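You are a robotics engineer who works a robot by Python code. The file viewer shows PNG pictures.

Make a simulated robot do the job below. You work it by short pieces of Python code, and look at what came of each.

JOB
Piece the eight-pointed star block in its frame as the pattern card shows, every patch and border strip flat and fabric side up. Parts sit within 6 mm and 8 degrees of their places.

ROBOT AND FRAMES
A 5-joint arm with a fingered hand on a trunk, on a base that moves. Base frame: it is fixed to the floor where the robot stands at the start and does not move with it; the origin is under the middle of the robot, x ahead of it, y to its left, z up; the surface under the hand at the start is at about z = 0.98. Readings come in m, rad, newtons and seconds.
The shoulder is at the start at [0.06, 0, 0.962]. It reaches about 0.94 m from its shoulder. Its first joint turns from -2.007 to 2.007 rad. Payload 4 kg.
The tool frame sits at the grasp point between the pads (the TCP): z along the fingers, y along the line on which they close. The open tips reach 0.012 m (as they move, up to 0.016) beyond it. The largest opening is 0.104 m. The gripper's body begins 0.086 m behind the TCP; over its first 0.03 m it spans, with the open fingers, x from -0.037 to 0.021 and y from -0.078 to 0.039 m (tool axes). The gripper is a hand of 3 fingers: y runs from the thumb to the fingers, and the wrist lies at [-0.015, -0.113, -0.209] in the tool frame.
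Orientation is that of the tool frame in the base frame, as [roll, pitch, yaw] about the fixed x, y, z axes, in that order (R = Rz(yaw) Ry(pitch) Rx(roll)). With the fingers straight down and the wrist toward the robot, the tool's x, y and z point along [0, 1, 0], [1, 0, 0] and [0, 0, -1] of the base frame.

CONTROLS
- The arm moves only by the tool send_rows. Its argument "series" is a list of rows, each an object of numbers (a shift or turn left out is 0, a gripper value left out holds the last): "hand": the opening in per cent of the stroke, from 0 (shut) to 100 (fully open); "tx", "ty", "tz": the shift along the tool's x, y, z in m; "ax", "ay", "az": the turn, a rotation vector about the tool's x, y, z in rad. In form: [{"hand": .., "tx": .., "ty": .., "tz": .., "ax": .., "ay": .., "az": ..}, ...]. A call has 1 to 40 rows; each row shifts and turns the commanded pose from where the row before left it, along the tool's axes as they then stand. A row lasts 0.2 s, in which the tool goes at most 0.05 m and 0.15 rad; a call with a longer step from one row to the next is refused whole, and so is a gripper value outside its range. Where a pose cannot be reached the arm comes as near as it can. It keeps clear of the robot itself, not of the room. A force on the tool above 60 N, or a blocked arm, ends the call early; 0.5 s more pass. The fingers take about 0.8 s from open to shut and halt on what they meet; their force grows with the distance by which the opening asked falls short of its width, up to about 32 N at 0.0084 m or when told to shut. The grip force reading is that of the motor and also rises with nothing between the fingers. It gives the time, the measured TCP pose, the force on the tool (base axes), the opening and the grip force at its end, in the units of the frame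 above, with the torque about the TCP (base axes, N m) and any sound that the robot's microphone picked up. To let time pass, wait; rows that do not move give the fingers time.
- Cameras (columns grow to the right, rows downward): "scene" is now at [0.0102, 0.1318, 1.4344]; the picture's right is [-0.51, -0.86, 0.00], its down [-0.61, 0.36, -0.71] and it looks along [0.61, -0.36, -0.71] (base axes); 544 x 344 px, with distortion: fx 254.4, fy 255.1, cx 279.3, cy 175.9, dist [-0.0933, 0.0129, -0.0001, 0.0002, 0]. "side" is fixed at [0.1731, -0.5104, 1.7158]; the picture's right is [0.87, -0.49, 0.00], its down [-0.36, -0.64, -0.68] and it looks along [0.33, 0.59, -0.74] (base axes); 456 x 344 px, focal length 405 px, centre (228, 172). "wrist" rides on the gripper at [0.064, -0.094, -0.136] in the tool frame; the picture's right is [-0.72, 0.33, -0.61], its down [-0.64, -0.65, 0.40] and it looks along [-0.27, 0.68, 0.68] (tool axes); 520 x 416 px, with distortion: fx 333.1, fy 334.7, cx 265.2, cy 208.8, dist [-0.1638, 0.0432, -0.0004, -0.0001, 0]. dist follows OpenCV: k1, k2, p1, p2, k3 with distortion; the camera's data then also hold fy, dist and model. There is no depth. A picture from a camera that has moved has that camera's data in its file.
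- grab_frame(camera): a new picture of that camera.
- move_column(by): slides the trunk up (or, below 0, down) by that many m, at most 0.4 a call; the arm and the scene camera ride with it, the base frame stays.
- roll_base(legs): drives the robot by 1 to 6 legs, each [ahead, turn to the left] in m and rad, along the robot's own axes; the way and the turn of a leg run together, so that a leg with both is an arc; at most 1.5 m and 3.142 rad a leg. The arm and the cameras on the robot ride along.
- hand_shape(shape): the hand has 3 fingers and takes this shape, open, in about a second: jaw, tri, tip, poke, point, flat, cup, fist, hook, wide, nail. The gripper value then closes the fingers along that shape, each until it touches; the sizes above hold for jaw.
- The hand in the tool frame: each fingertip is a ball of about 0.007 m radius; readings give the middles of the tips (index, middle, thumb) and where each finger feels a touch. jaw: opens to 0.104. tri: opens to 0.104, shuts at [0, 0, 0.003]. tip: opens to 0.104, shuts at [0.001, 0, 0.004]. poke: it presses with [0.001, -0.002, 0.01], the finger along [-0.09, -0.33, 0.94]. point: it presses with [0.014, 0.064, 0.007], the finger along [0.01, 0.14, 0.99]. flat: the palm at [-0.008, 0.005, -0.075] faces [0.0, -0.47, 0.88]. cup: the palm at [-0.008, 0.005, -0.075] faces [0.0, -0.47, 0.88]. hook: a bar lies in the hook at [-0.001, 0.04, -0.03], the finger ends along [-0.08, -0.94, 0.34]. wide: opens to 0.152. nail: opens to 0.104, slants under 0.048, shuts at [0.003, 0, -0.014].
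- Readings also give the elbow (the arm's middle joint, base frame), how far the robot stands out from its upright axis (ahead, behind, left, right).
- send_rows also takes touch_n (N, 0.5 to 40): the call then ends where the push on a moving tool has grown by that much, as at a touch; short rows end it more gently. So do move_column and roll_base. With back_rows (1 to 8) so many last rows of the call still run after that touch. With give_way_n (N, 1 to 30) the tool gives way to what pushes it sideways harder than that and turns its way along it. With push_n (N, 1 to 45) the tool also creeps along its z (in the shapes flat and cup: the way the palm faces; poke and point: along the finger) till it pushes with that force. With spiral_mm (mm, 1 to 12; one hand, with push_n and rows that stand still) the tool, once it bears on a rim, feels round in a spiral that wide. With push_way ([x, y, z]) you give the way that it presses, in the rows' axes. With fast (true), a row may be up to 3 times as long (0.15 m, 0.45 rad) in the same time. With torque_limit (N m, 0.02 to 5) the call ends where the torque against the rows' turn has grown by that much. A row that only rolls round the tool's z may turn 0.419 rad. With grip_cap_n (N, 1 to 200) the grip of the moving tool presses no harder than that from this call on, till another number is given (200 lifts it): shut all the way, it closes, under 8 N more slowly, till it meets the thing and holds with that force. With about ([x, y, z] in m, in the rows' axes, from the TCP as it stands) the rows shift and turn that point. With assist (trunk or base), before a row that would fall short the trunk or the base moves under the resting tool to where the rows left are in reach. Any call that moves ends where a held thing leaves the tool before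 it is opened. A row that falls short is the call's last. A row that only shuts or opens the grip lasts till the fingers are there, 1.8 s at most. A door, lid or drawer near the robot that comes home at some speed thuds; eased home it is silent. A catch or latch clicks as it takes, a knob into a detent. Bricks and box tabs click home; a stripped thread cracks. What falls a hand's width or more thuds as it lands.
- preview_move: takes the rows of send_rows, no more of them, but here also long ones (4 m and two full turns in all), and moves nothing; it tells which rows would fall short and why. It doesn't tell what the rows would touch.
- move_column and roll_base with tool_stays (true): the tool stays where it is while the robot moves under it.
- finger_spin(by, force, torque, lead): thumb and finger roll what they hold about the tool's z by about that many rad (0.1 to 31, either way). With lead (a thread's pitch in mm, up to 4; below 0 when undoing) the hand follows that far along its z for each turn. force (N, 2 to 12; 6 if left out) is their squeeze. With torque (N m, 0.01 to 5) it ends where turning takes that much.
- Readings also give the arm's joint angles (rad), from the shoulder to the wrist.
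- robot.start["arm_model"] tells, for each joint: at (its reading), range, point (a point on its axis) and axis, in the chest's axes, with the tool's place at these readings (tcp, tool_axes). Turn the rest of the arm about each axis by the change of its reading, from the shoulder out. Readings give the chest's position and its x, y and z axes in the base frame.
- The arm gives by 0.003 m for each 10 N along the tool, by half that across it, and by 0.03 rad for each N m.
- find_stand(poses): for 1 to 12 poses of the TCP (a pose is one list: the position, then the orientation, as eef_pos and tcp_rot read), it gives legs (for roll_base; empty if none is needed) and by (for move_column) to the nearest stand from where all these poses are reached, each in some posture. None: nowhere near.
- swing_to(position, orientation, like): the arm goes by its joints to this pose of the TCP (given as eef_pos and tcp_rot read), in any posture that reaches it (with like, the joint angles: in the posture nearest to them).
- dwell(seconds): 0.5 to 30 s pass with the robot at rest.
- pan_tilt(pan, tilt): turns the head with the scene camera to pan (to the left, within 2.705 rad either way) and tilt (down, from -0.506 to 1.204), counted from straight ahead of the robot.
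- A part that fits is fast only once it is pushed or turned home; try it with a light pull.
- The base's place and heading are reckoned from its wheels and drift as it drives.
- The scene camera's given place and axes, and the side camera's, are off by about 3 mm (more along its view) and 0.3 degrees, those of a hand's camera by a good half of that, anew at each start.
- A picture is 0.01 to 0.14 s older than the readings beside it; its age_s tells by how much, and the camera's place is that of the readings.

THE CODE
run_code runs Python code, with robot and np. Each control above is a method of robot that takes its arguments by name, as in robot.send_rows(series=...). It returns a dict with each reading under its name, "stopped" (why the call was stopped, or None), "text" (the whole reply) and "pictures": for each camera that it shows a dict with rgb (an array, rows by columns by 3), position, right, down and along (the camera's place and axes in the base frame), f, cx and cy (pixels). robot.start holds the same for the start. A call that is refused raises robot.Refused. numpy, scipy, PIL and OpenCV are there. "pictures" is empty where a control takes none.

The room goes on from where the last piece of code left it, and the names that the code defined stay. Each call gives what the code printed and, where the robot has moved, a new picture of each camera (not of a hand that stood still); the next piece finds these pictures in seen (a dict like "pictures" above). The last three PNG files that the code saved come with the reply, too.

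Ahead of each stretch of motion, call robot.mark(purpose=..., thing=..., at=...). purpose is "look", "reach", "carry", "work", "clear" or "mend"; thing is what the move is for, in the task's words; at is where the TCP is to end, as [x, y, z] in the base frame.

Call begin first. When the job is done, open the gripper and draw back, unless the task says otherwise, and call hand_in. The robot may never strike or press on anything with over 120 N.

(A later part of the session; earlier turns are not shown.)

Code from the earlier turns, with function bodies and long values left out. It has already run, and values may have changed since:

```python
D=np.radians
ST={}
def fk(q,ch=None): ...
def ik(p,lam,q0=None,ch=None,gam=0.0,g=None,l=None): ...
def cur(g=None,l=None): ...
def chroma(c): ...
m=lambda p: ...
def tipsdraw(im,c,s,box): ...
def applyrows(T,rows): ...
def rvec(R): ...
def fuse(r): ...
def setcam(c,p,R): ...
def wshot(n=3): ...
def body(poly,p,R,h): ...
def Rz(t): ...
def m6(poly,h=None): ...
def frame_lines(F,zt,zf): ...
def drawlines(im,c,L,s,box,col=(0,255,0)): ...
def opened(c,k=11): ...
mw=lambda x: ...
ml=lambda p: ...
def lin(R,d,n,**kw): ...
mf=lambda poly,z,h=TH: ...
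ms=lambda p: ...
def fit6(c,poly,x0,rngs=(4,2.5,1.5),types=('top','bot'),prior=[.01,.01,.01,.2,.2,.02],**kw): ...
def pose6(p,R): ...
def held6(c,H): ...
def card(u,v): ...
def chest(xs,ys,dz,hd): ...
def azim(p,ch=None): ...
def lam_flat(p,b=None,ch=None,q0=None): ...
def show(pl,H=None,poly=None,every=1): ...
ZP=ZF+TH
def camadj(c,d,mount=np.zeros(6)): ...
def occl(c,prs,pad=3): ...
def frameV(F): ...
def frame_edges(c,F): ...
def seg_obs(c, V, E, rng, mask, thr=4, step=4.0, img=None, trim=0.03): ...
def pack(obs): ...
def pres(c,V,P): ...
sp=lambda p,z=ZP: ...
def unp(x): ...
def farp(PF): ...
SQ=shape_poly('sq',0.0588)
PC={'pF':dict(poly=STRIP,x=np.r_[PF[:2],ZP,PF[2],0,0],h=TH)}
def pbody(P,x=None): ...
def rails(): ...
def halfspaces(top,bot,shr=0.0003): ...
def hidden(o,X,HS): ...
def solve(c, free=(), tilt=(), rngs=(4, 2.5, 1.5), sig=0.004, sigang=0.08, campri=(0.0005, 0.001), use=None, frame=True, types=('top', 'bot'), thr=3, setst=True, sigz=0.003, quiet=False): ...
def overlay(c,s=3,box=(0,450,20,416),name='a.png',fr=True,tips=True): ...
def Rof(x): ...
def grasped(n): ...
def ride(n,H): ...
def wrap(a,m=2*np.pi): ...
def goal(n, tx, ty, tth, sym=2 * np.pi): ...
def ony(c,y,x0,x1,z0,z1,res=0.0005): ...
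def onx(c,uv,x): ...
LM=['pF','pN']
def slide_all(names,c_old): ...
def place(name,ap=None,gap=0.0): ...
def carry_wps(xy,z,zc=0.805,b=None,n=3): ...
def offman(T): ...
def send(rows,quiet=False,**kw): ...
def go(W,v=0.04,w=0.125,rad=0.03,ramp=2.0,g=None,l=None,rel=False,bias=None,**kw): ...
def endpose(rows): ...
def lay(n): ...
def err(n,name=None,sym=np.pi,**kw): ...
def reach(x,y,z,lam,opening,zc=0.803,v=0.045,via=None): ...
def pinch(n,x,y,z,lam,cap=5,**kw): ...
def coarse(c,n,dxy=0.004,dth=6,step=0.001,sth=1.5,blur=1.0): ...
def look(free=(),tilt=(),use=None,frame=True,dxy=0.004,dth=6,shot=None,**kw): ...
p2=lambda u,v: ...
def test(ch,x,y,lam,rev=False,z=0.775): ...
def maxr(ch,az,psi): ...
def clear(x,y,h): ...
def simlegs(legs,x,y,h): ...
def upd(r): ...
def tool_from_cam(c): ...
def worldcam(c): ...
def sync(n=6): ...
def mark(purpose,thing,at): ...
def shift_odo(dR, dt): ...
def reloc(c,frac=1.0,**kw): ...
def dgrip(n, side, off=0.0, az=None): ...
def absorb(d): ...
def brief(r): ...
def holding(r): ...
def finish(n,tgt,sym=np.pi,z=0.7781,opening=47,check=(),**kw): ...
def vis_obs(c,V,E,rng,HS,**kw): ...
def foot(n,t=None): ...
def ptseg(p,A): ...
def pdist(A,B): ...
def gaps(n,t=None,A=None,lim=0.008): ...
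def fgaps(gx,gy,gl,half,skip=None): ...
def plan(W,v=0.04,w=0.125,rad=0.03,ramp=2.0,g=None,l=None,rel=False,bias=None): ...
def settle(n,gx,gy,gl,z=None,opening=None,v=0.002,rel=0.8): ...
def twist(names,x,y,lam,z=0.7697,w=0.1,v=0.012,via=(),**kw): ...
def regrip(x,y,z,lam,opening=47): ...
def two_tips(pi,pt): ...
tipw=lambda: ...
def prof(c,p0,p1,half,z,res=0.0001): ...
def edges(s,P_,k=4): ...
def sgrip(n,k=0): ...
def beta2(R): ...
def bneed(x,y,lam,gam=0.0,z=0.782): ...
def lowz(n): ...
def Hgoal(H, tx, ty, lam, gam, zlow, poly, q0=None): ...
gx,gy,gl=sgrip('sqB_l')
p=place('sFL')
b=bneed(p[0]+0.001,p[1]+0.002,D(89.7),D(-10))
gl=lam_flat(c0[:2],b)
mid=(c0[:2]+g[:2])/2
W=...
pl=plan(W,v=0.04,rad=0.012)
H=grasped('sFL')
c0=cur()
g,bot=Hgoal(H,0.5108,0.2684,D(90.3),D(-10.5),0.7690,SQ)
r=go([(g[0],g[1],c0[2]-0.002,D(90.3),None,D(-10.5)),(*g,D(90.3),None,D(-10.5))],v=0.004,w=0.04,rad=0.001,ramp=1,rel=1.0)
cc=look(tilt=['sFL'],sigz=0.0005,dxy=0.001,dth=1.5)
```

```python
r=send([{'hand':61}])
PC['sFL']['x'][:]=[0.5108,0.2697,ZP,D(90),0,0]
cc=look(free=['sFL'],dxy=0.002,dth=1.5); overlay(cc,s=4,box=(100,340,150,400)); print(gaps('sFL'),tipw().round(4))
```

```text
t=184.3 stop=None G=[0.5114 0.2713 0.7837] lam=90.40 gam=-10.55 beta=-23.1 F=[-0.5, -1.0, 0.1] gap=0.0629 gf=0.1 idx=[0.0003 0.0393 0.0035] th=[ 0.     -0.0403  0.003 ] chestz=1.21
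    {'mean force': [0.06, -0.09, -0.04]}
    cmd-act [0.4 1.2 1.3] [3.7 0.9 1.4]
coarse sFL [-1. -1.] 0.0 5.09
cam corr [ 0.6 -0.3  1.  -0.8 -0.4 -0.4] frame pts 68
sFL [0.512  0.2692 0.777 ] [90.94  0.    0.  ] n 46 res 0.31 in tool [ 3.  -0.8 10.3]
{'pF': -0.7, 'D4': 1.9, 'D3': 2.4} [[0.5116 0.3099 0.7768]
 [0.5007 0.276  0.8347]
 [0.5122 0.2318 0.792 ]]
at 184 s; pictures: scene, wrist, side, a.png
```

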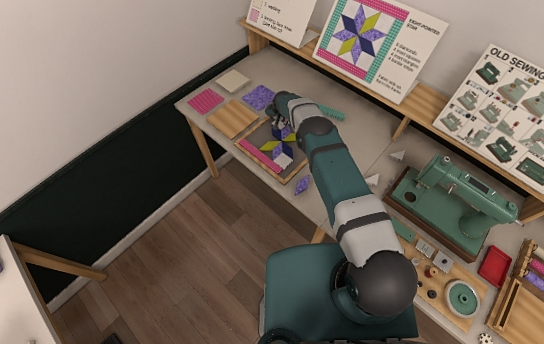

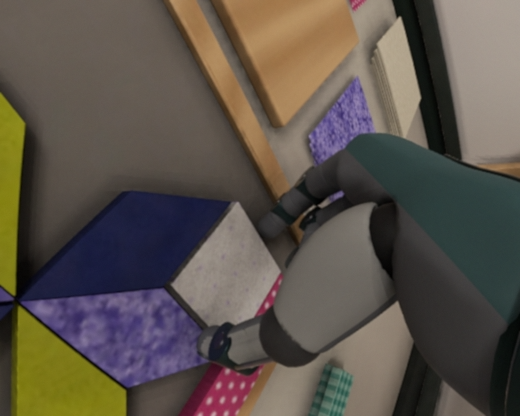

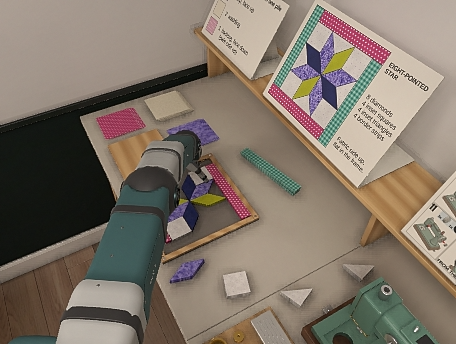

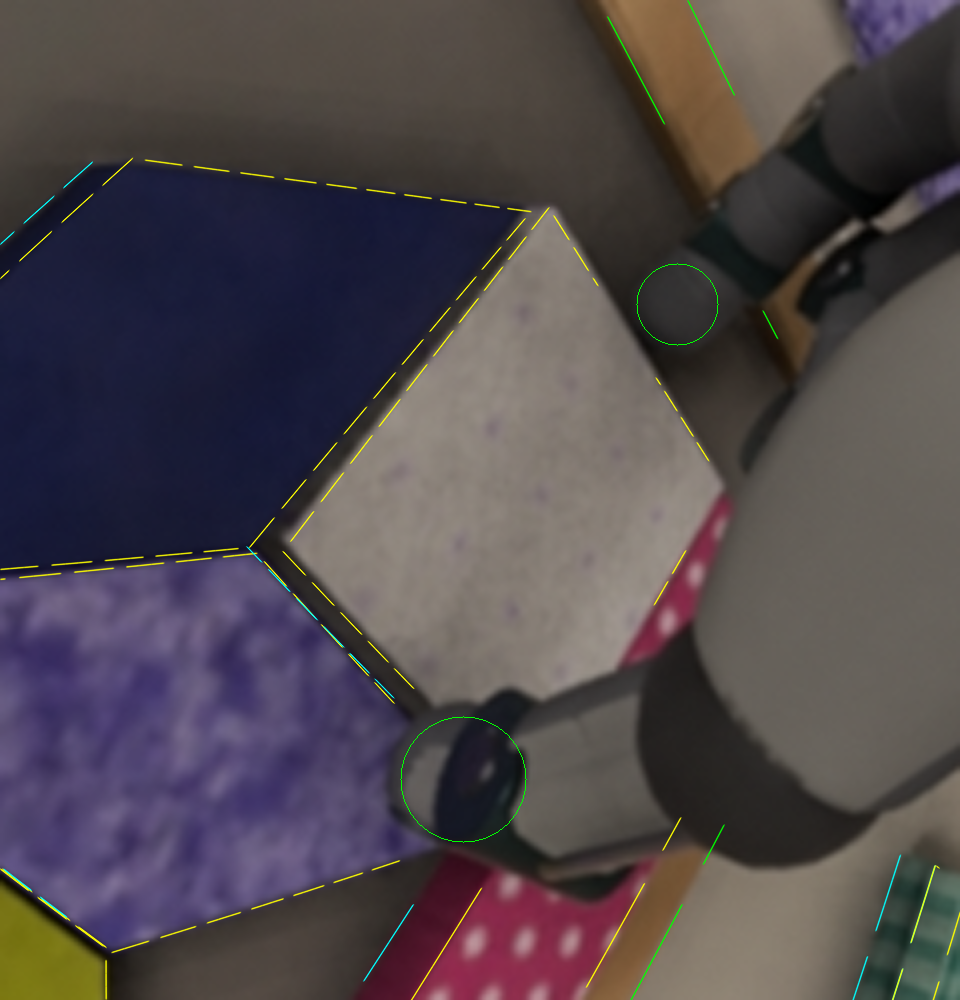

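```python
c0=cur(); mark('work','second white square',[c0[0]-0.0008,c0[1]-0.0068,c0[2]])
r=go([(c0[0],c0[1]-0.004,c0[2],c0[3],None,c0[4]),(c0[0]-0.001,c0[1]-0.0068,c0[2],c0[3],None,c0[4])],v=0.0025,rad=0.001,ramp=1,rel=1.0)
PC['sFL']['x'][:]=[0.5108,0.2672,ZP,D(90),0,0]
cc=look(free=['sFL'],dxy=0.001,dth=1.5); overlay(cc,s=4,box=(100,340,150,400)); print(gaps('sFL'),tipw().round(4))
```

```text
t=185.4 stop=None G=[0.5098 0.2651 0.7853] lam=90.33 gam=-10.53 beta=-23.1 F=[-0.5, -0.3, 0.6] gap=0.063 gf=0.1 idx=[0.0003 0.0393 0.0035] th=[ 0.     -0.0403  0.003 ] chestz=1.21
    cmd-act [ 0.9  0.7 -0.4] [3.3 1.6 2.5]
coarse sFL [0. 1.] 0.0 5.59
cam corr [ 0.3 -0.6 -0.3 -0.6 -1.5 -0.3] frame pts 66
sFL [0.5112 0.2674 0.777 ] [90.55  0.    0.  ] n 19 res 0.03 in tool [ 1.8  3.9 10.2]
{'pF': 0.3, 'D4': 1.2, 'D3': 0.7} [[0.5098 0.3034 0.7772]
 [0.4991 0.2695 0.8345]
 [0.5103 0.2253 0.7923]]
at 185 s; pictures: scene, wrist, side, a.png
```

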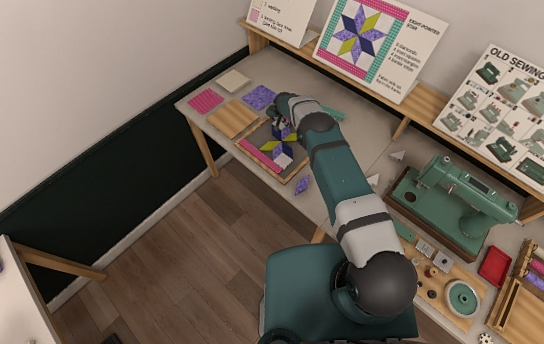

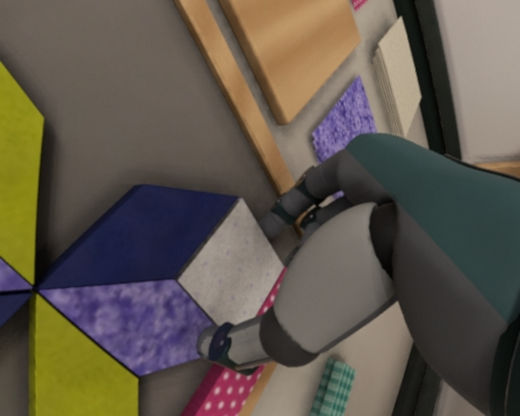

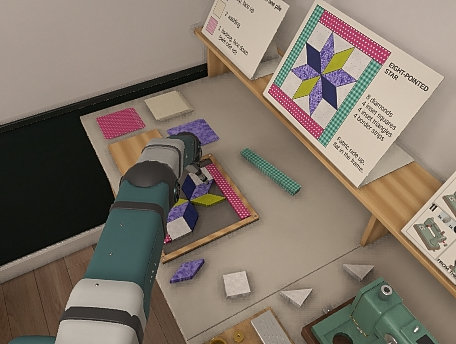

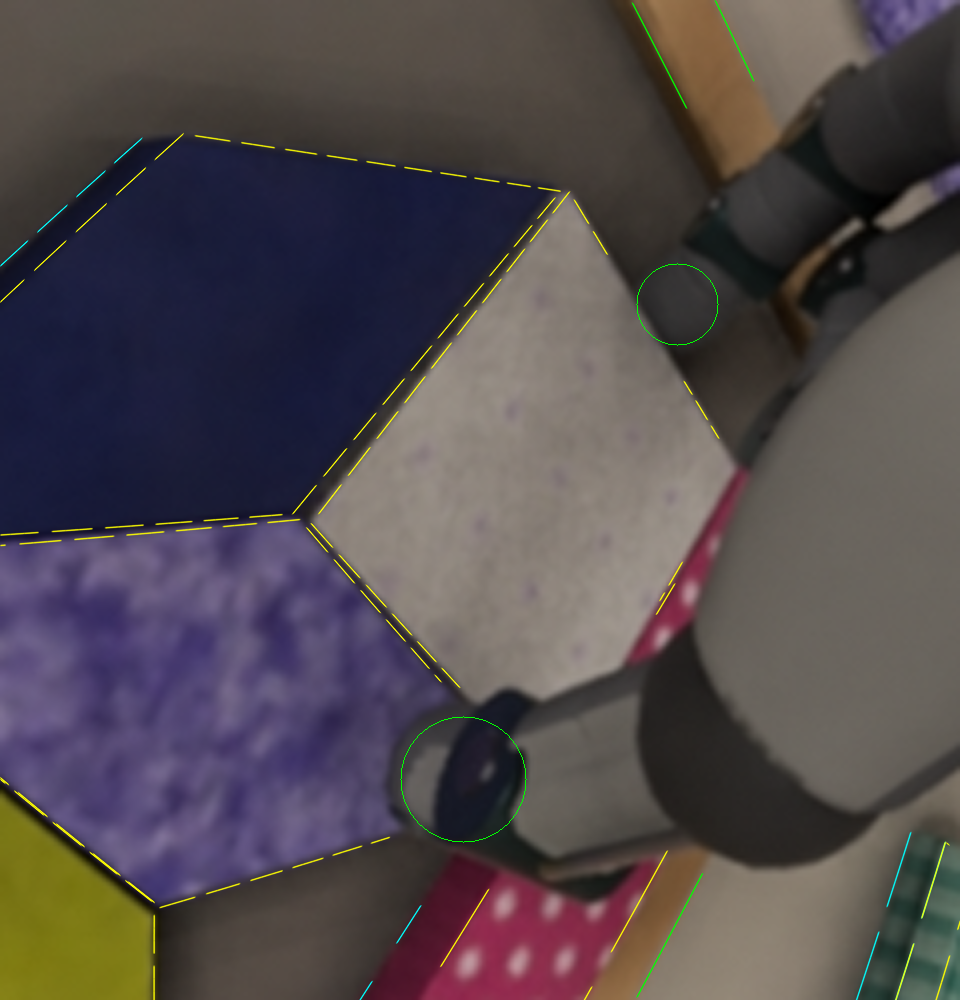

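```python
PC['sFL']['x'][[0,1,3]]=[0.5108,0.2673,D(90.3)]; LM.append('sFL')
def Gfor(k,p,lam,gam):
    # G position that puts fingertip k at p
    g=np.array(p,float); q=ST['q']
    for i in range(3):
        q,e=ik(g,lam,q,gam=gam); t,R=fk(q); g=g+np.array(p)-(t+R@ST['tips'][k])
    return g,e,q
c0=cur(); ga=D(-10.5); la=D(88)
g1,e,q=Gfor(0,(0.5555,0.3095,0.7772),la,ga); print(g1,e,q)
g2,e,q=Gfor(0,(0.5560,0.3012,0.7770),la,ga); print(g2,e,q)
mark('work','far pink border strip',g2)
W=[(c0[0]+0.002,c0[1]+0.006,c0[2],c0[3],None,ga),(*g1,la,None,ga),(g1[0],g1[1]-0.003,g1[2],la,None,ga)]
r=go(W,v=0.015,rad=0.004,ramp=1.5,rel=1.0)
cc=look(free=['pF'],dxy=0); overlay(cc,s=3,box=(0,450,0,416)); print(gaps('pF'),tipw().round(4))
```

```text
[0.55832115 0.27636351 0.78125015] 0.05679510378140512 [-0.20470409  1.77671004  0.21452799  0.50335194 -0.79764349]
[0.55622579 0.26437195 0.78343153] 0.02103540856103546 [-0.19782264  1.76995696  0.21452788  0.54475126 -0.78488972]
Traceback (most recent call last):
  File "code106", line 13, in <module>
    r=go(W,v=0.015,rad=0.004,ramp=1.5,rel=1.0)
  File "code41", line 21, in go
    def go(W,v=0.04,w=0.125,rad=0.03,ramp=2.0,g=None,l=None,rel=False,bias=None,**kw): return send(plan(W,v,w,rad,ramp,g,l,rel,bias)['rows'],**kw)
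                                                                                                   ~~~~^^^^^^^^^^^^^^^^^^^^^^^^^^^^^
  File "code69", line 4, in plan
    pl=_plan0(W,v,w,rad,ramp,g,l); cp,cR=ST['cmd']; dp=cp-ST['p']; dR=rvec(cR@ST['R'].T); b=BIAS if bias is None else np.array(bias)
  File "code19", line 13, in plan
    q,e=ik(x[:3],x[3],q,gam=x[4],g=g,l=l); assert e<2e-3,('unreachable',x,e,q); Qs.append(q)
                                                  ^^^^^^
AssertionError: ('unreachable', array([ 0.54097492,  0.27417376,  0.78266122,  1.55090888, -0.18325957,
        1.62490759]), np.float64(0.00770432514110784), array([-0.22060426,  1.76573125,  0.21452981,  0.56776936, -0.7655907 ]))
at 185 s; pictures: none, as the robot has not moved
```

```python
for la in(88,78,68,58,48):
    for ga in(-10.5,-8):
        g1,e,q=Gfor(0,(0.5545,0.3085,0.7772),D(la),D(ga)); print(la,ga,g1.round(4),round(e,4),q.round(2))
for la in(79,):
    q,e=ik(np.array([0.544,0.252,0.778]),D(la)); print(e,q)
```

```text
88 -10.5 [0.5568 0.2746 0.7817] 0.0497 [-0.2   1.78  0.21  0.51 -0.79]
88 -8 [0.5534 0.2696 0.7831] 0.0031 [-0.2   1.78  0.21  0.51 -0.77]
78 -10.5 [0.5567 0.2843 0.776 ] 0.1302 [-0.2   1.77  0.21  0.53 -0.58]
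78 -8 [0.5529 0.2789 0.7776] 0.0812 [-0.2   1.78  0.21  0.52 -0.57]
68 -10.5 [0.5548 0.2925 0.772 ] 0.1822 [-0.2   1.77  0.21  0.54 -0.35]
68 -8 [0.5507 0.2868 0.7739] 0.1313 [-0.2   1.77  0.21  0.53 -0.34]
58 -10.5 [0.5504 0.2978 0.7706] 0.1994 [-0.19  1.77  0.21  0.56 -0.1 ]
58 -8 [0.5461 0.2919 0.7725] 0.148 [-0.19  1.77  0.21  0.55 -0.1 ]
48 -10.5 [0.5434 0.2998 0.7719] 0.1817 [-0.19  1.77  0.21  0.57  0.14]
48 -8 [0.5392 0.294  0.7738] 0.1309 [-0.19  1.78  0.21  0.56  0.13]
5.9364789767807216e-09 [-0.19091341  1.49316185  0.84097576  0.07446885 -0.57889319]
at 185 s; pictures: none, as the robot has not moved
```

```python
(g0,L)=two_tips((0.5545,0.3090),(0.5305,0.2025)); print(g0,np.degrees(g0[2]),L)
c0=cur(); mark('reach','far pink border strip',[g0[0],g0[1],0.779])
W=[(c0[0],c0[1]+0.003,0.792,c0[3],None,D(-8)),(g0[0],g0[1],0.794,g0[2],88,0),(g0[0],g0[1],0.7895,g0[2],None,0)]
r=go(W,v=0.02,w=0.1,rad=0.006,ramp=1.5)
cc=look(free=['pF','sFL'],dxy=0); overlay(cc,s=3,box=(0,450,0,416)); print(gaps('pF'),tipw().round(4))
```

```text
(np.float64(0.5426758713037972), np.float64(0.25653042891060024), np.float64(1.349146763816219)) 77.30041551040263 0.10917073783757257
t=186.9 stop=None G=[0.5417 0.2577 0.7886] lam=77.29 gam=-0.23 beta=-19.5 F=[0.1, 0.3, 0.1] gap=0.0903 gf=0.1 idx=[-0.0001  0.0527  0.0036] th=[ 0.0003 -0.0546  0.0031] chestz=1.21
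    cmd-act [1.1 0.  1.3] [ 3.4 -3.2  0.1]
cam corr [ 0.7 -0.7  0.6 -1.2 -0.4 -0.7] frame pts 79
pF [0.5565 0.1809 0.777 ] [-90.23   0.     0.  ] n 47 res 0.16 in tool [-24.5 -71.5  25.1]
sFL [0.5114 0.2671 0.777 ] [90.46  0.    0.  ] n 62 res 0.03 in tool [34.7  2.7  3.6]
{'D3': 2.2, 'D2': 3.7, 'sFL': 0.1, 'far': 0.4, 'right': 2.2} [[0.5544 0.3087 0.7884]
 [0.5337 0.255  0.8393]
 [0.5302 0.2042 0.7893]]
at 187 s; pictures: scene, wrist, side, a.png
```

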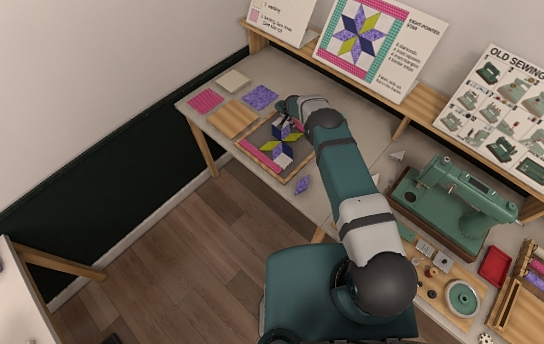

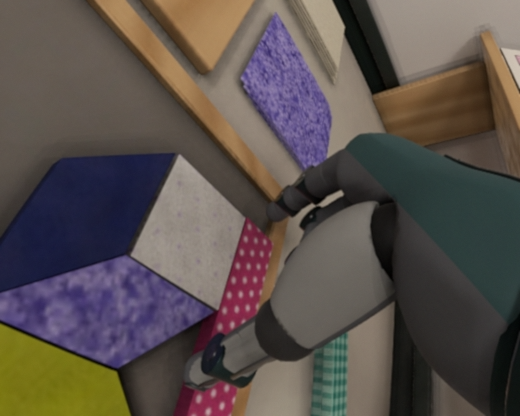

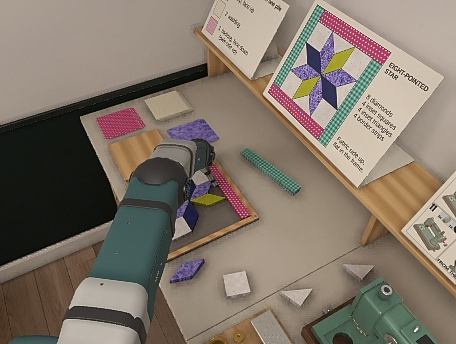

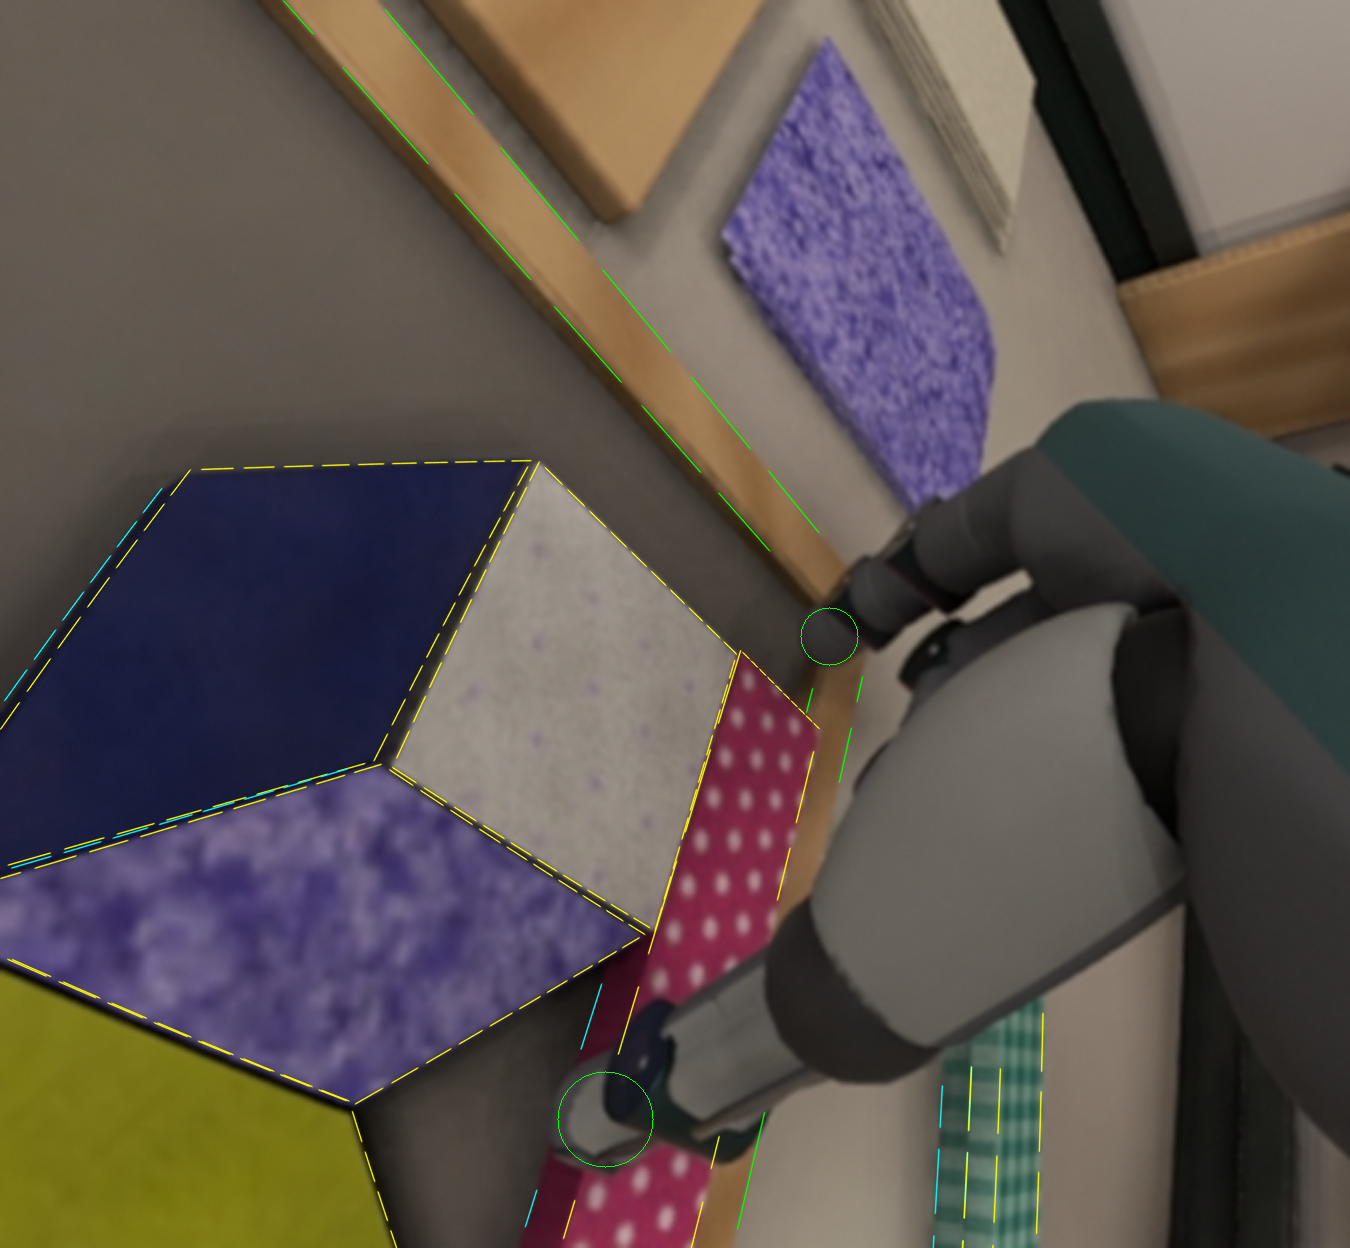

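```python
c0=cur(); mark('work','far pink border strip',[c0[0]+0.0056,c0[1]-0.008,0.7783])
r=go([(c0[0],c0[1],0.7783,c0[3]),(c0[0]+0.0061,c0[1]-0.0035,0.7783,c0[3]),(c0[0]+0.0055,c0[1]-0.0080,0.7783,c0[3])],v=0.0035,rad=0.001,ramp=1,rel=1.0)
PC['pF']['x'][[0,1,3]]=[0.5567,0.179,D(-90.15)]
cc=look(free=['pF','sFL'],dxy=0); overlay(cc,s=3,box=(0,450,0,416)); print(gaps('pF'),tipw().round(4))
```

```text
t=189.0 stop=None G=[0.5473 0.2482 0.7791] lam=77.03 gam=0.45 beta=-20.3 F=[-2.1, 1.6, 0.5] gap=0.0906 gf=0.0 idx=[0.     0.0551 0.0034] th=[ 0.0018 -0.0526  0.0032] chestz=1.21
    {'touch': [[-0.0008, 0.0485, 0.0053], None, [-0.0035, -0.0516, 0.0042]]}
    cmd-act [ 1.   1.5 -0.1] [-2.5  0.8  4.7]
cam corr [ 0.6 -0.7  0.8 -0.4 -0.2 -0.6] frame pts 72
pF [0.558  0.1803 0.777 ] [-89.48   0.     0.  ] n 42 res 0.38 in tool [-22.5 -63.7  13.9]
sFL [0.5114 0.2671 0.777 ] [90.46  0.    0.  ] n 62 res 0.04 in tool [38.6 10.4 -8.1]
{'D3': 3.0, 'D2': 5.6, 'sFL': 0.8, 'far': -2.2, 'right': 1.4} [[0.5606 0.3016 0.7799]
 [0.5385 0.2452 0.8298]
 [0.5347 0.1971 0.7787]]
at 189 s; pictures: scene, wrist, side, a.png
```

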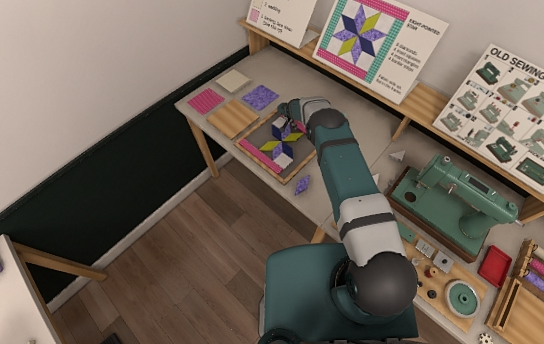

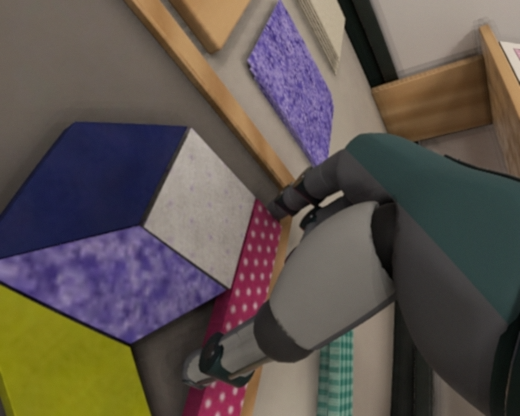

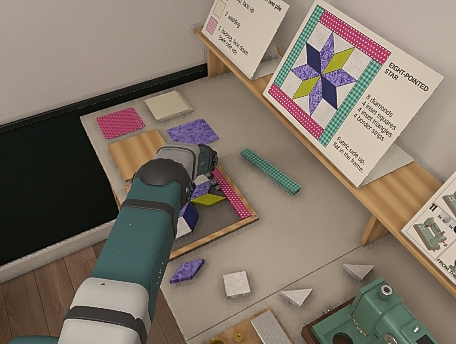

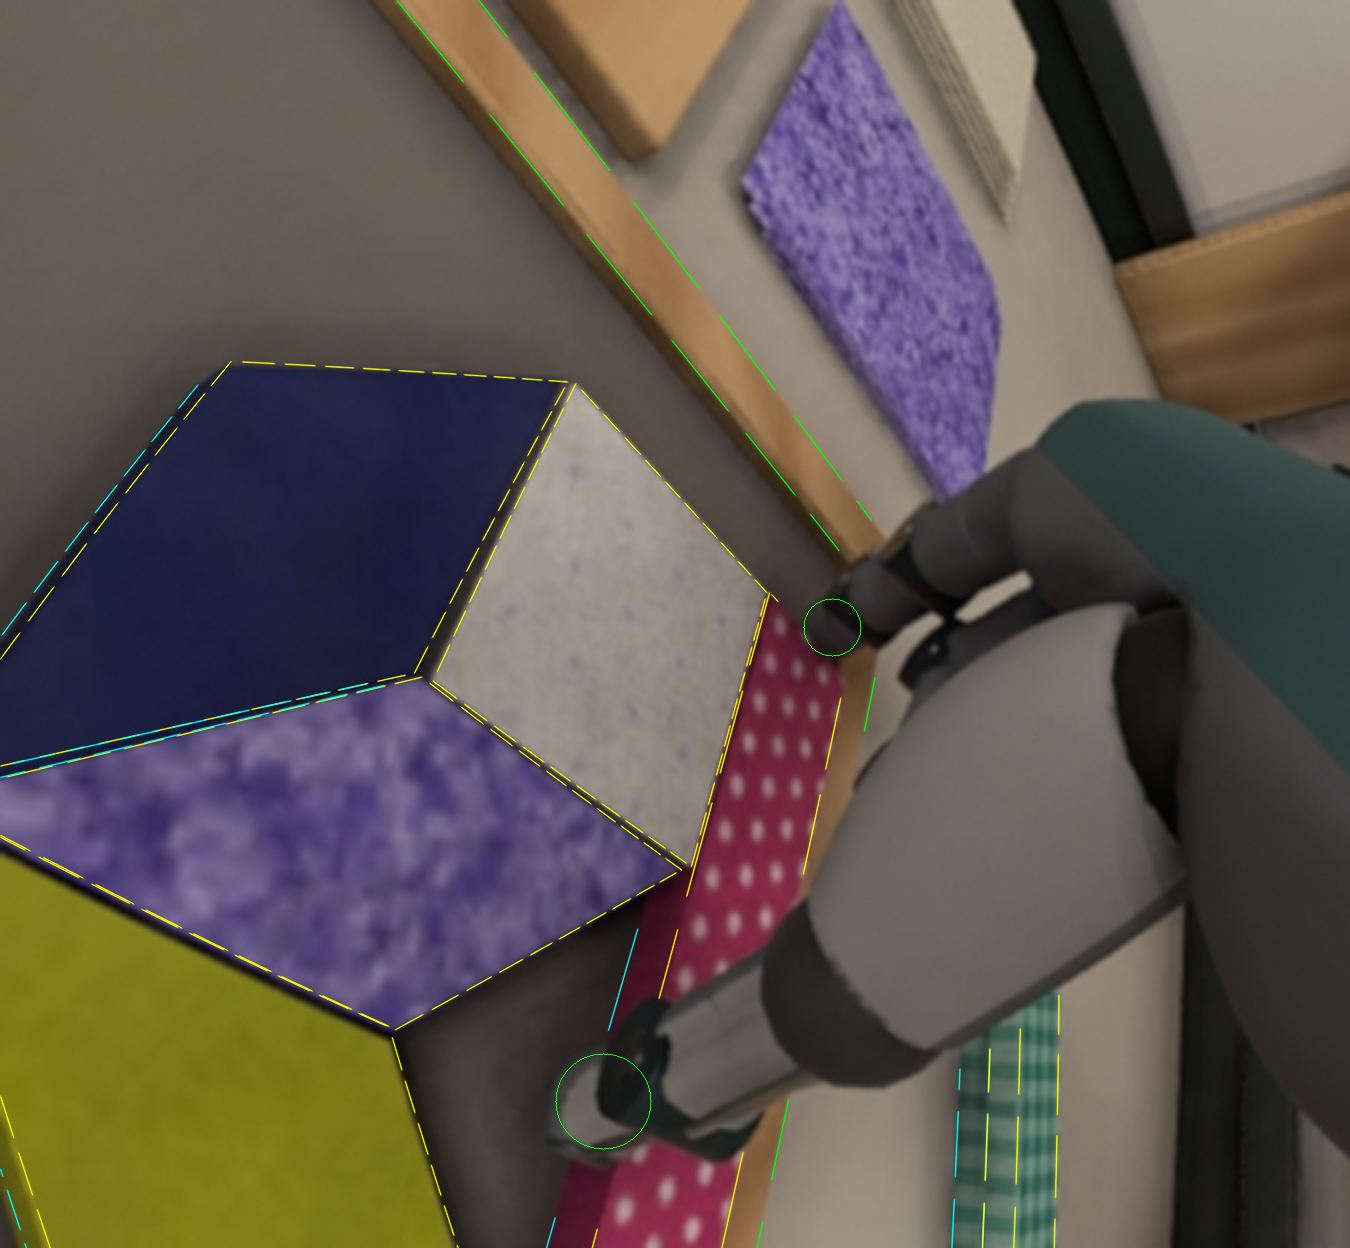

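```python
PC['pF']['x'][[0,1,3]]=[0.5568,0.179,D(-90.15)]
PC['purB_l']['x'][[0,1,3]]=[0.3335,-0.005,D(8)]
gx,gy,gl=dgrip('purB_t',1,-0.001); c0=cur()
mark('reach','purple diamonds',[gx,gy,0.771])
W=[(c0[0]-0.002,c0[1]+0.003,0.783,c0[3]),(c0[0]-0.003,c0[1]+0.003,0.804,c0[3]),(gx,gy,0.804,gl,55),(gx,gy,0.7925,gl)]
r=go(W,v=0.045,rad=0.012)
cc=look(free=['purB_t','purB_l'],dxy=0.003,dth=4.5); overlay(cc,s=3,box=(0,450,0,416))
```

```text
t=191.7 stop=None G=[ 0.3347 -0.005   0.7918] lam=76.23 gam=-0.12 beta=-17.7 F=[-0.4, 0.1, 0.3] gap=0.0573 gf=0.1 idx=[-0.0001  0.0346  0.0044] th=[ 0.0002 -0.0365  0.0028] chestz=1.21
    cmd-act [-0.2 -0.5  1.1] [ 2.6  2.2 -4.5]
coarse purB_t [0. 0.] 0.0 2.9
coarse purB_l [ 1. -1.] -1.5 3.35
cam corr [-0.1 -0.2 -0.5 -0.4  0.5 -0.4] frame pts 74
purB_t [ 0.3358 -0.007   0.778 ] [8.17 0.   0.  ] n 76 res 0.21 in tool [ 2.6 -1.9 16.2]
purB_l [ 0.3349 -0.0063  0.769 ] [6.09 0.   0.  ] n 61 res 0.11 in tool [ 6.2 -1.4 24.5]
at 192 s; pictures: scene, wrist, side, a.png
```

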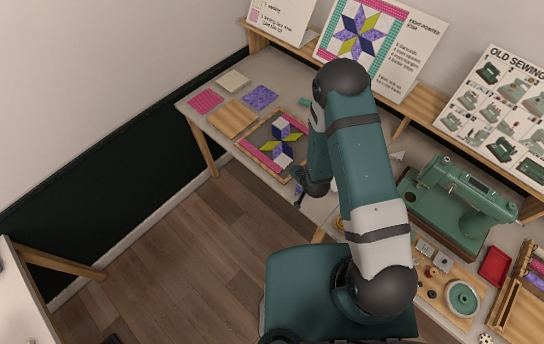

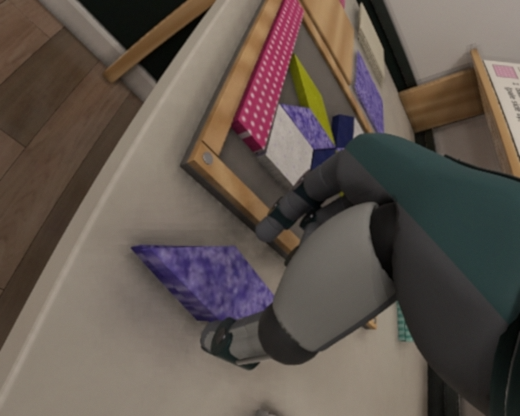

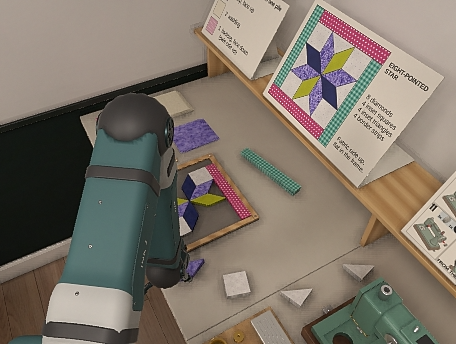

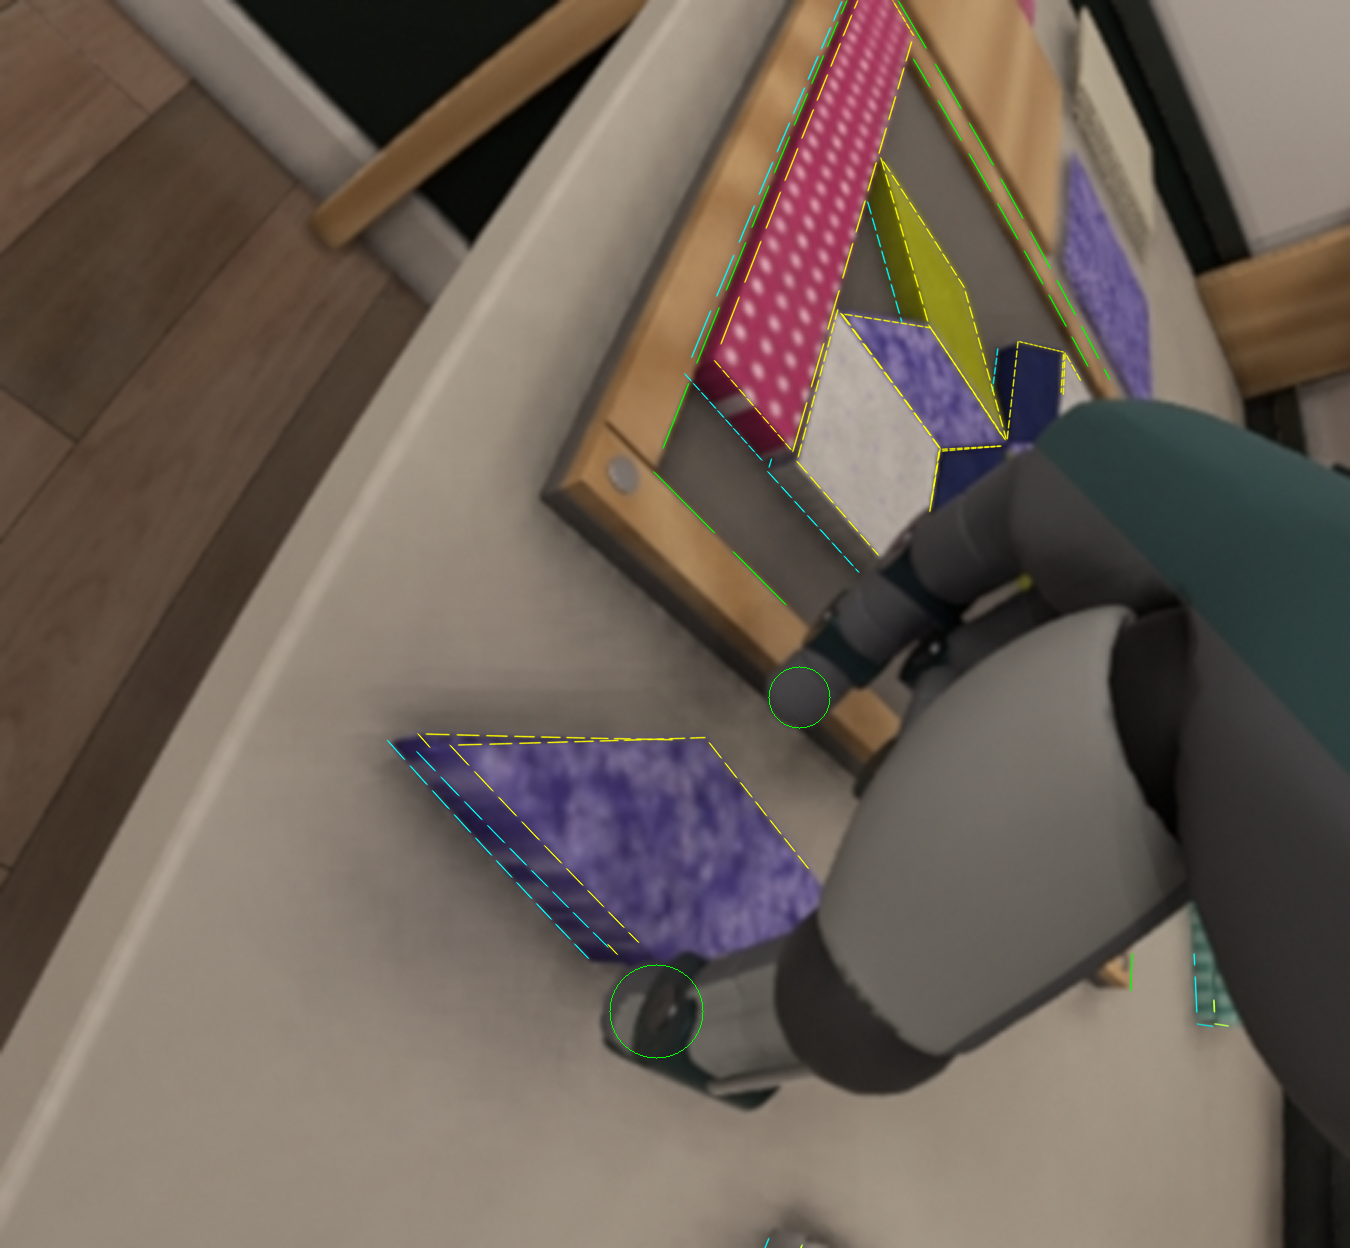

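```python
gx,gy,gl=dgrip('purB_t',1,-0.0005); gl-=D(1)
r=pinch('purB_t',gx,gy+0.0002,0.7698,gl); assert holding(r)
for n,a in(('D1',0.0135),('D5',0.0135)):
    p=place(n); g=np.array(p[:2])+a*np.array([np.cos(p[2]),np.sin(p[2])]); b=bneed(*g,D(22.4),z=0.778); print(n,b,np.degrees(lam_flat((0.345,-0.027),b)))
xy=(0.342,-0.025); gl=azim(xy)-D(45.5); print(np.degrees(gl))
mark('work','purple diamonds',[*xy,0.770])
r=twist(['purB_t','purB_l'],*xy,gl,z=0.7703)
cc=look(free=['purB_t','purB_l'],dxy=0.004,dth=6); overlay(cc,s=3,box=(60,400,60,416))
```

```text
t=194.0 stop=None G=[ 0.3346 -0.007   0.7702] lam=74.69 gam=-0.07 beta=-16.6 F=[0.4, 1.1, 0.0] gap=0.0376 gf=4.5 idx=[0.0005 0.0237 0.0047] th=[ 0.     -0.0273  0.0029] chestz=1.21
    {'touch': [[-0.0001, 0.019, 0.0033], None, [0.0005, -0.0215, 0.0026]]}
    cmd-act [0.7 0.7 0.5] [ 3.1  1.7 -2.4]
D1 21.70927241990851 20.048274328006812
D5 33.23334300175232 9.53714801151154
5.817054971130515
t=198.2 stop=None G=[ 0.3429 -0.0249  0.7696] lam=5.79 gam=0.19 beta=39.4 F=[0.2, -0.3, 0.4] gap=0.0374 gf=5.4 idx=[0.0005 0.0237 0.0047] th=[ 0.0012 -0.0275  0.0032] chestz=1.21
    {'touch': [[0.0003, 0.0192, 0.0048], None, [-0.0001, -0.0217, 0.0039]]}
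    cmd-act [-0.4  0.8  1.1] [-0.   4.  -0.8]
coarse purB_t [1. 2.] -4.5 2.97
coarse purB_l [ 4. -4.] -4.5 3.2
cam corr [-1.   0.2  0.1  0.1  0.  -0.6] frame pts 101
purB_t [ 0.3434 -0.0236  0.778 ] [-64.66   0.     0.  ] n 57 res 0.29 in tool [ 6.   1.3 -2.8]
purB_l [ 0.3471 -0.029   0.769 ] [-66.11   0.     0.  ] n 17 res 0.23 in tool [-4.2  4.4  0.5]
at 198 s; pictures: scene, wrist, side, a.png
```

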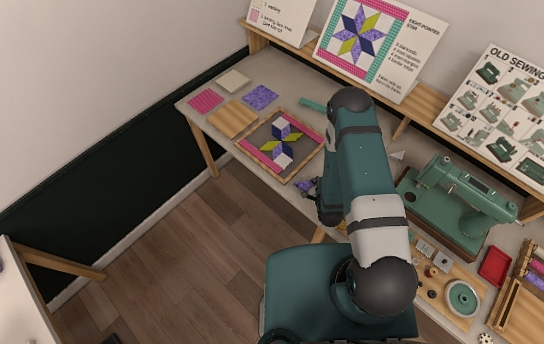

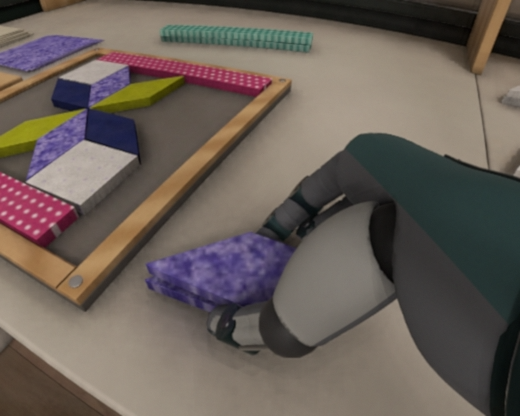

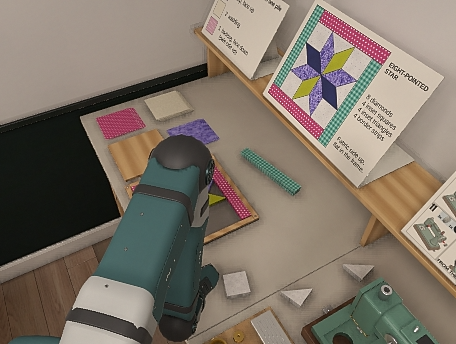

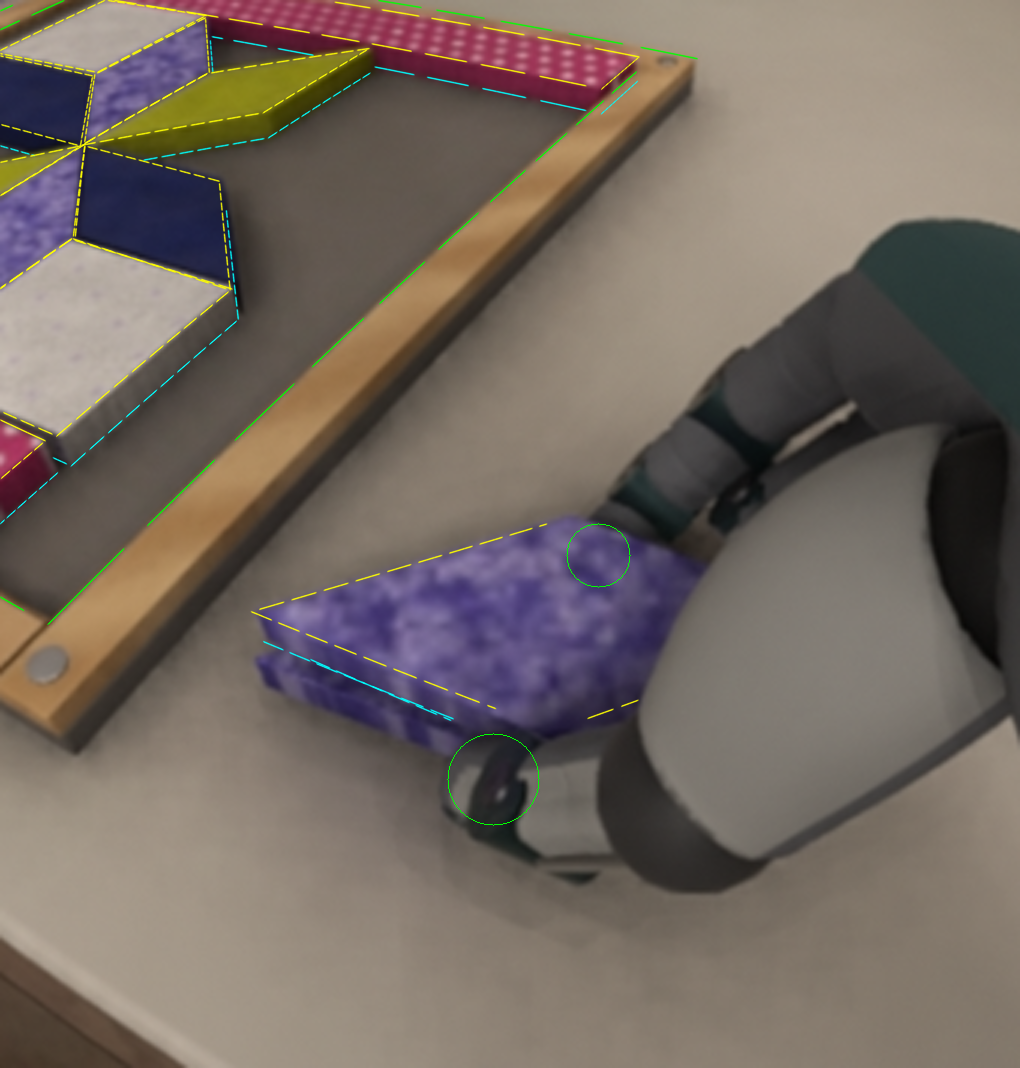

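```python
PC['purB_t']['x'][[0,1,3]]=[0.3425,-0.024,D(-61.5)]; PC['purB_l']['x'][[0,1,3]]=[0.3425,-0.024,D(-61.5)]
def wgrip(n,a,az=None):
    x=PC[n]['x']; az=azim(x[:2]); return x[0]+a*np.cos(x[3]),x[1]+a*np.sin(x[3]),az+wrap(x[3]+np.pi/2-az,np.pi)
gx,gy,gl=wgrip('purB_t',0.0125); c0=cur()
mark('reach','purple diamond',[gx,gy,0.778])
rows=[{'hand':54}]+plan([((c0[0]+gx)/2,(c0[1]+gy)/2,0.779,c0[3]+0.7*(gl-c0[3])),(gx,gy,0.781,gl)],v=0.008,w=0.11,rad=0.003,ramp=1,rel=True)['rows']
r=send(rows)
cc=look(free=['purB_t','purB_l'],dxy=0.003,dth=4.5); overlay(cc,s=3,box=(60,400,60,416))
```

```text
t=201.1 stop=None G=[ 0.3491 -0.0349  0.7826] lam=28.36 gam=-0.02 beta=13.6 F=[-0.3, 0.5, 0.3] gap=0.0561 gf=0.1 idx=[0.0005 0.0349 0.0044] th=[ 0.0006 -0.0354  0.0027] chestz=1.21
    cmd-act [-0.2  0.9 -0.9] [0.4 1.9 2.4]
coarse purB_t [ 1. -2.] -3.0 3.15
coarse purB_l [-1.  1.] -1.5 3.16
cam corr [-0.5 -0.3 -0.1  0.6 -1.  -0.8] frame pts 84
purB_t [ 0.3429 -0.0261  0.778 ] [-64.02   0.     0.  ] n 85 res 0.2 in tool [ 9.4 -1.1  9.9]
purB_l [ 0.3412 -0.0236  0.769 ] [-62.27   0.     0.  ] n 37 res 0.1 in tool [10.2 -1.4 19.4]
at 201 s; pictures: scene, wrist, side, a.png
```

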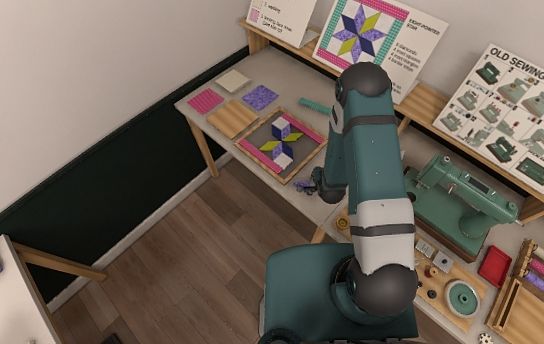

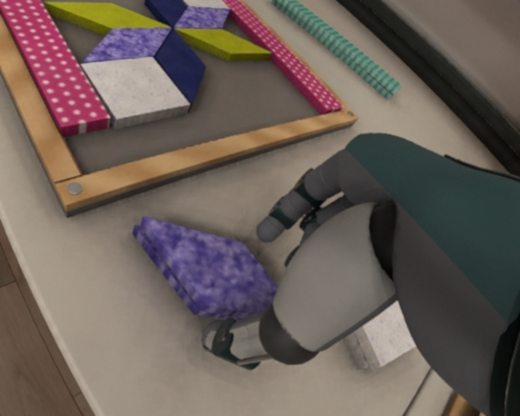

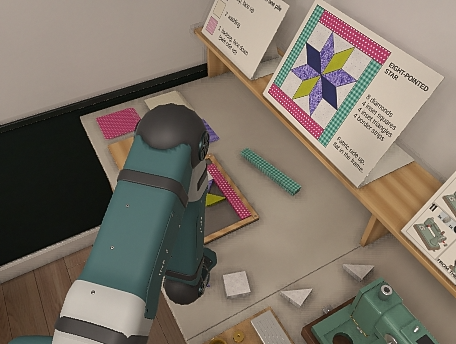

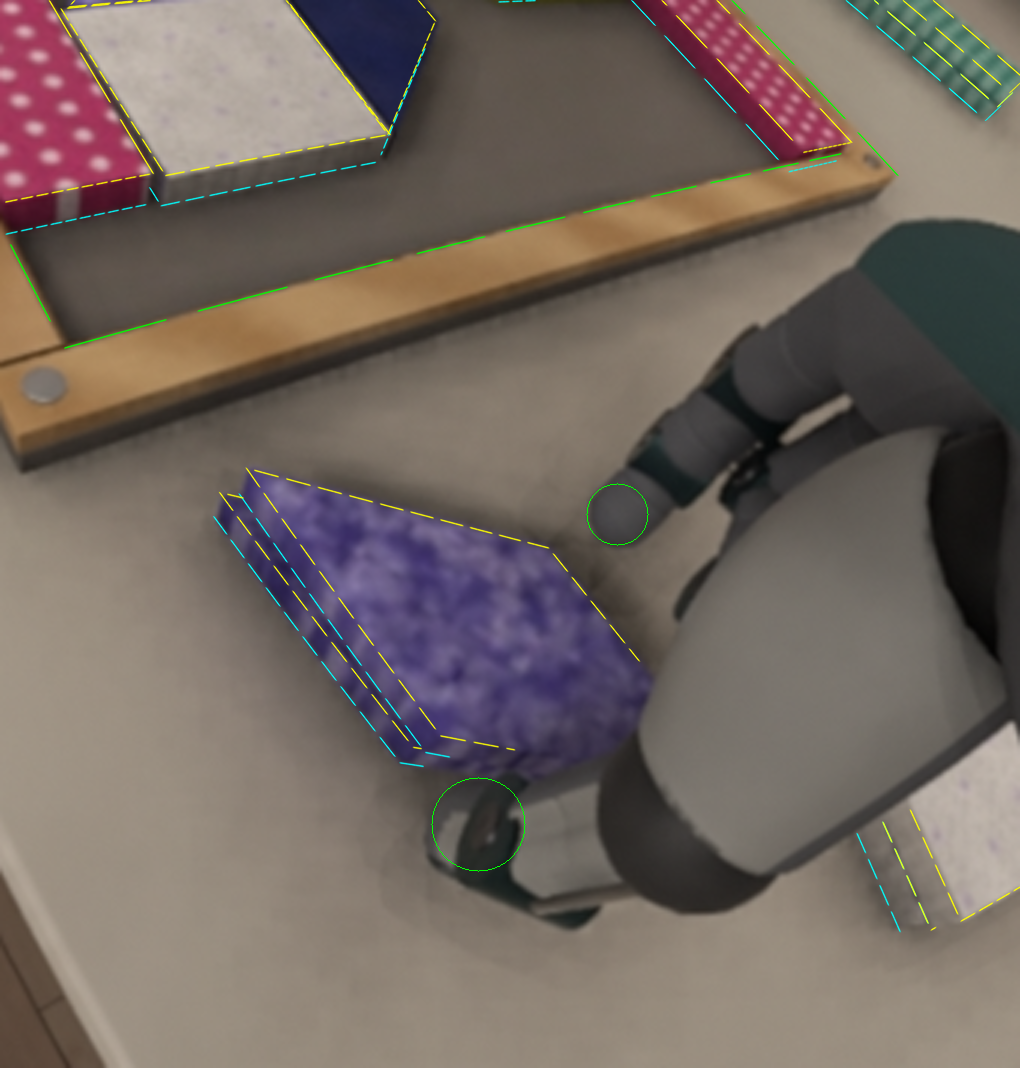

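```python
gx,gy,gl=wgrip('purB_t',0.013)
r=pinch('purB_t',gx,gy,0.7772,gl); assert holding(r)
cc=look(free=['purB_t'],dxy=0.003,dth=3); overlay(cc,s=3,box=(60,400,60,416))
```

```text
t=203.5 stop=None G=[ 0.3492 -0.0369  0.7767] lam=26.07 gam=0.04 beta=15.3 F=[0.1, 0.1, -0.2] gap=0.0324 gf=3.1 idx=[0.0003 0.0227 0.0038] th=[-0.0001 -0.0257  0.0025] chestz=1.21
    {'touch': [[0.0015, 0.0176, 0.0042], None, [0.0021, -0.0193, 0.0039]]}
    cmd-act [-0.4  0.4  0.3] [0.3 2.5 0.1]
coarse purB_t [1. 1.] 0.0 3.04
cam corr [-0.7 -0.4  0.4  0.9 -1.2 -0.7] frame pts 78
purB_t [ 0.3434 -0.0252  0.778 ] [-63.8   0.    0. ] n 73 res 0.21 in tool [12.8  0.2  5.6]
at 204 s; pictures: scene, wrist, side, a.png
```

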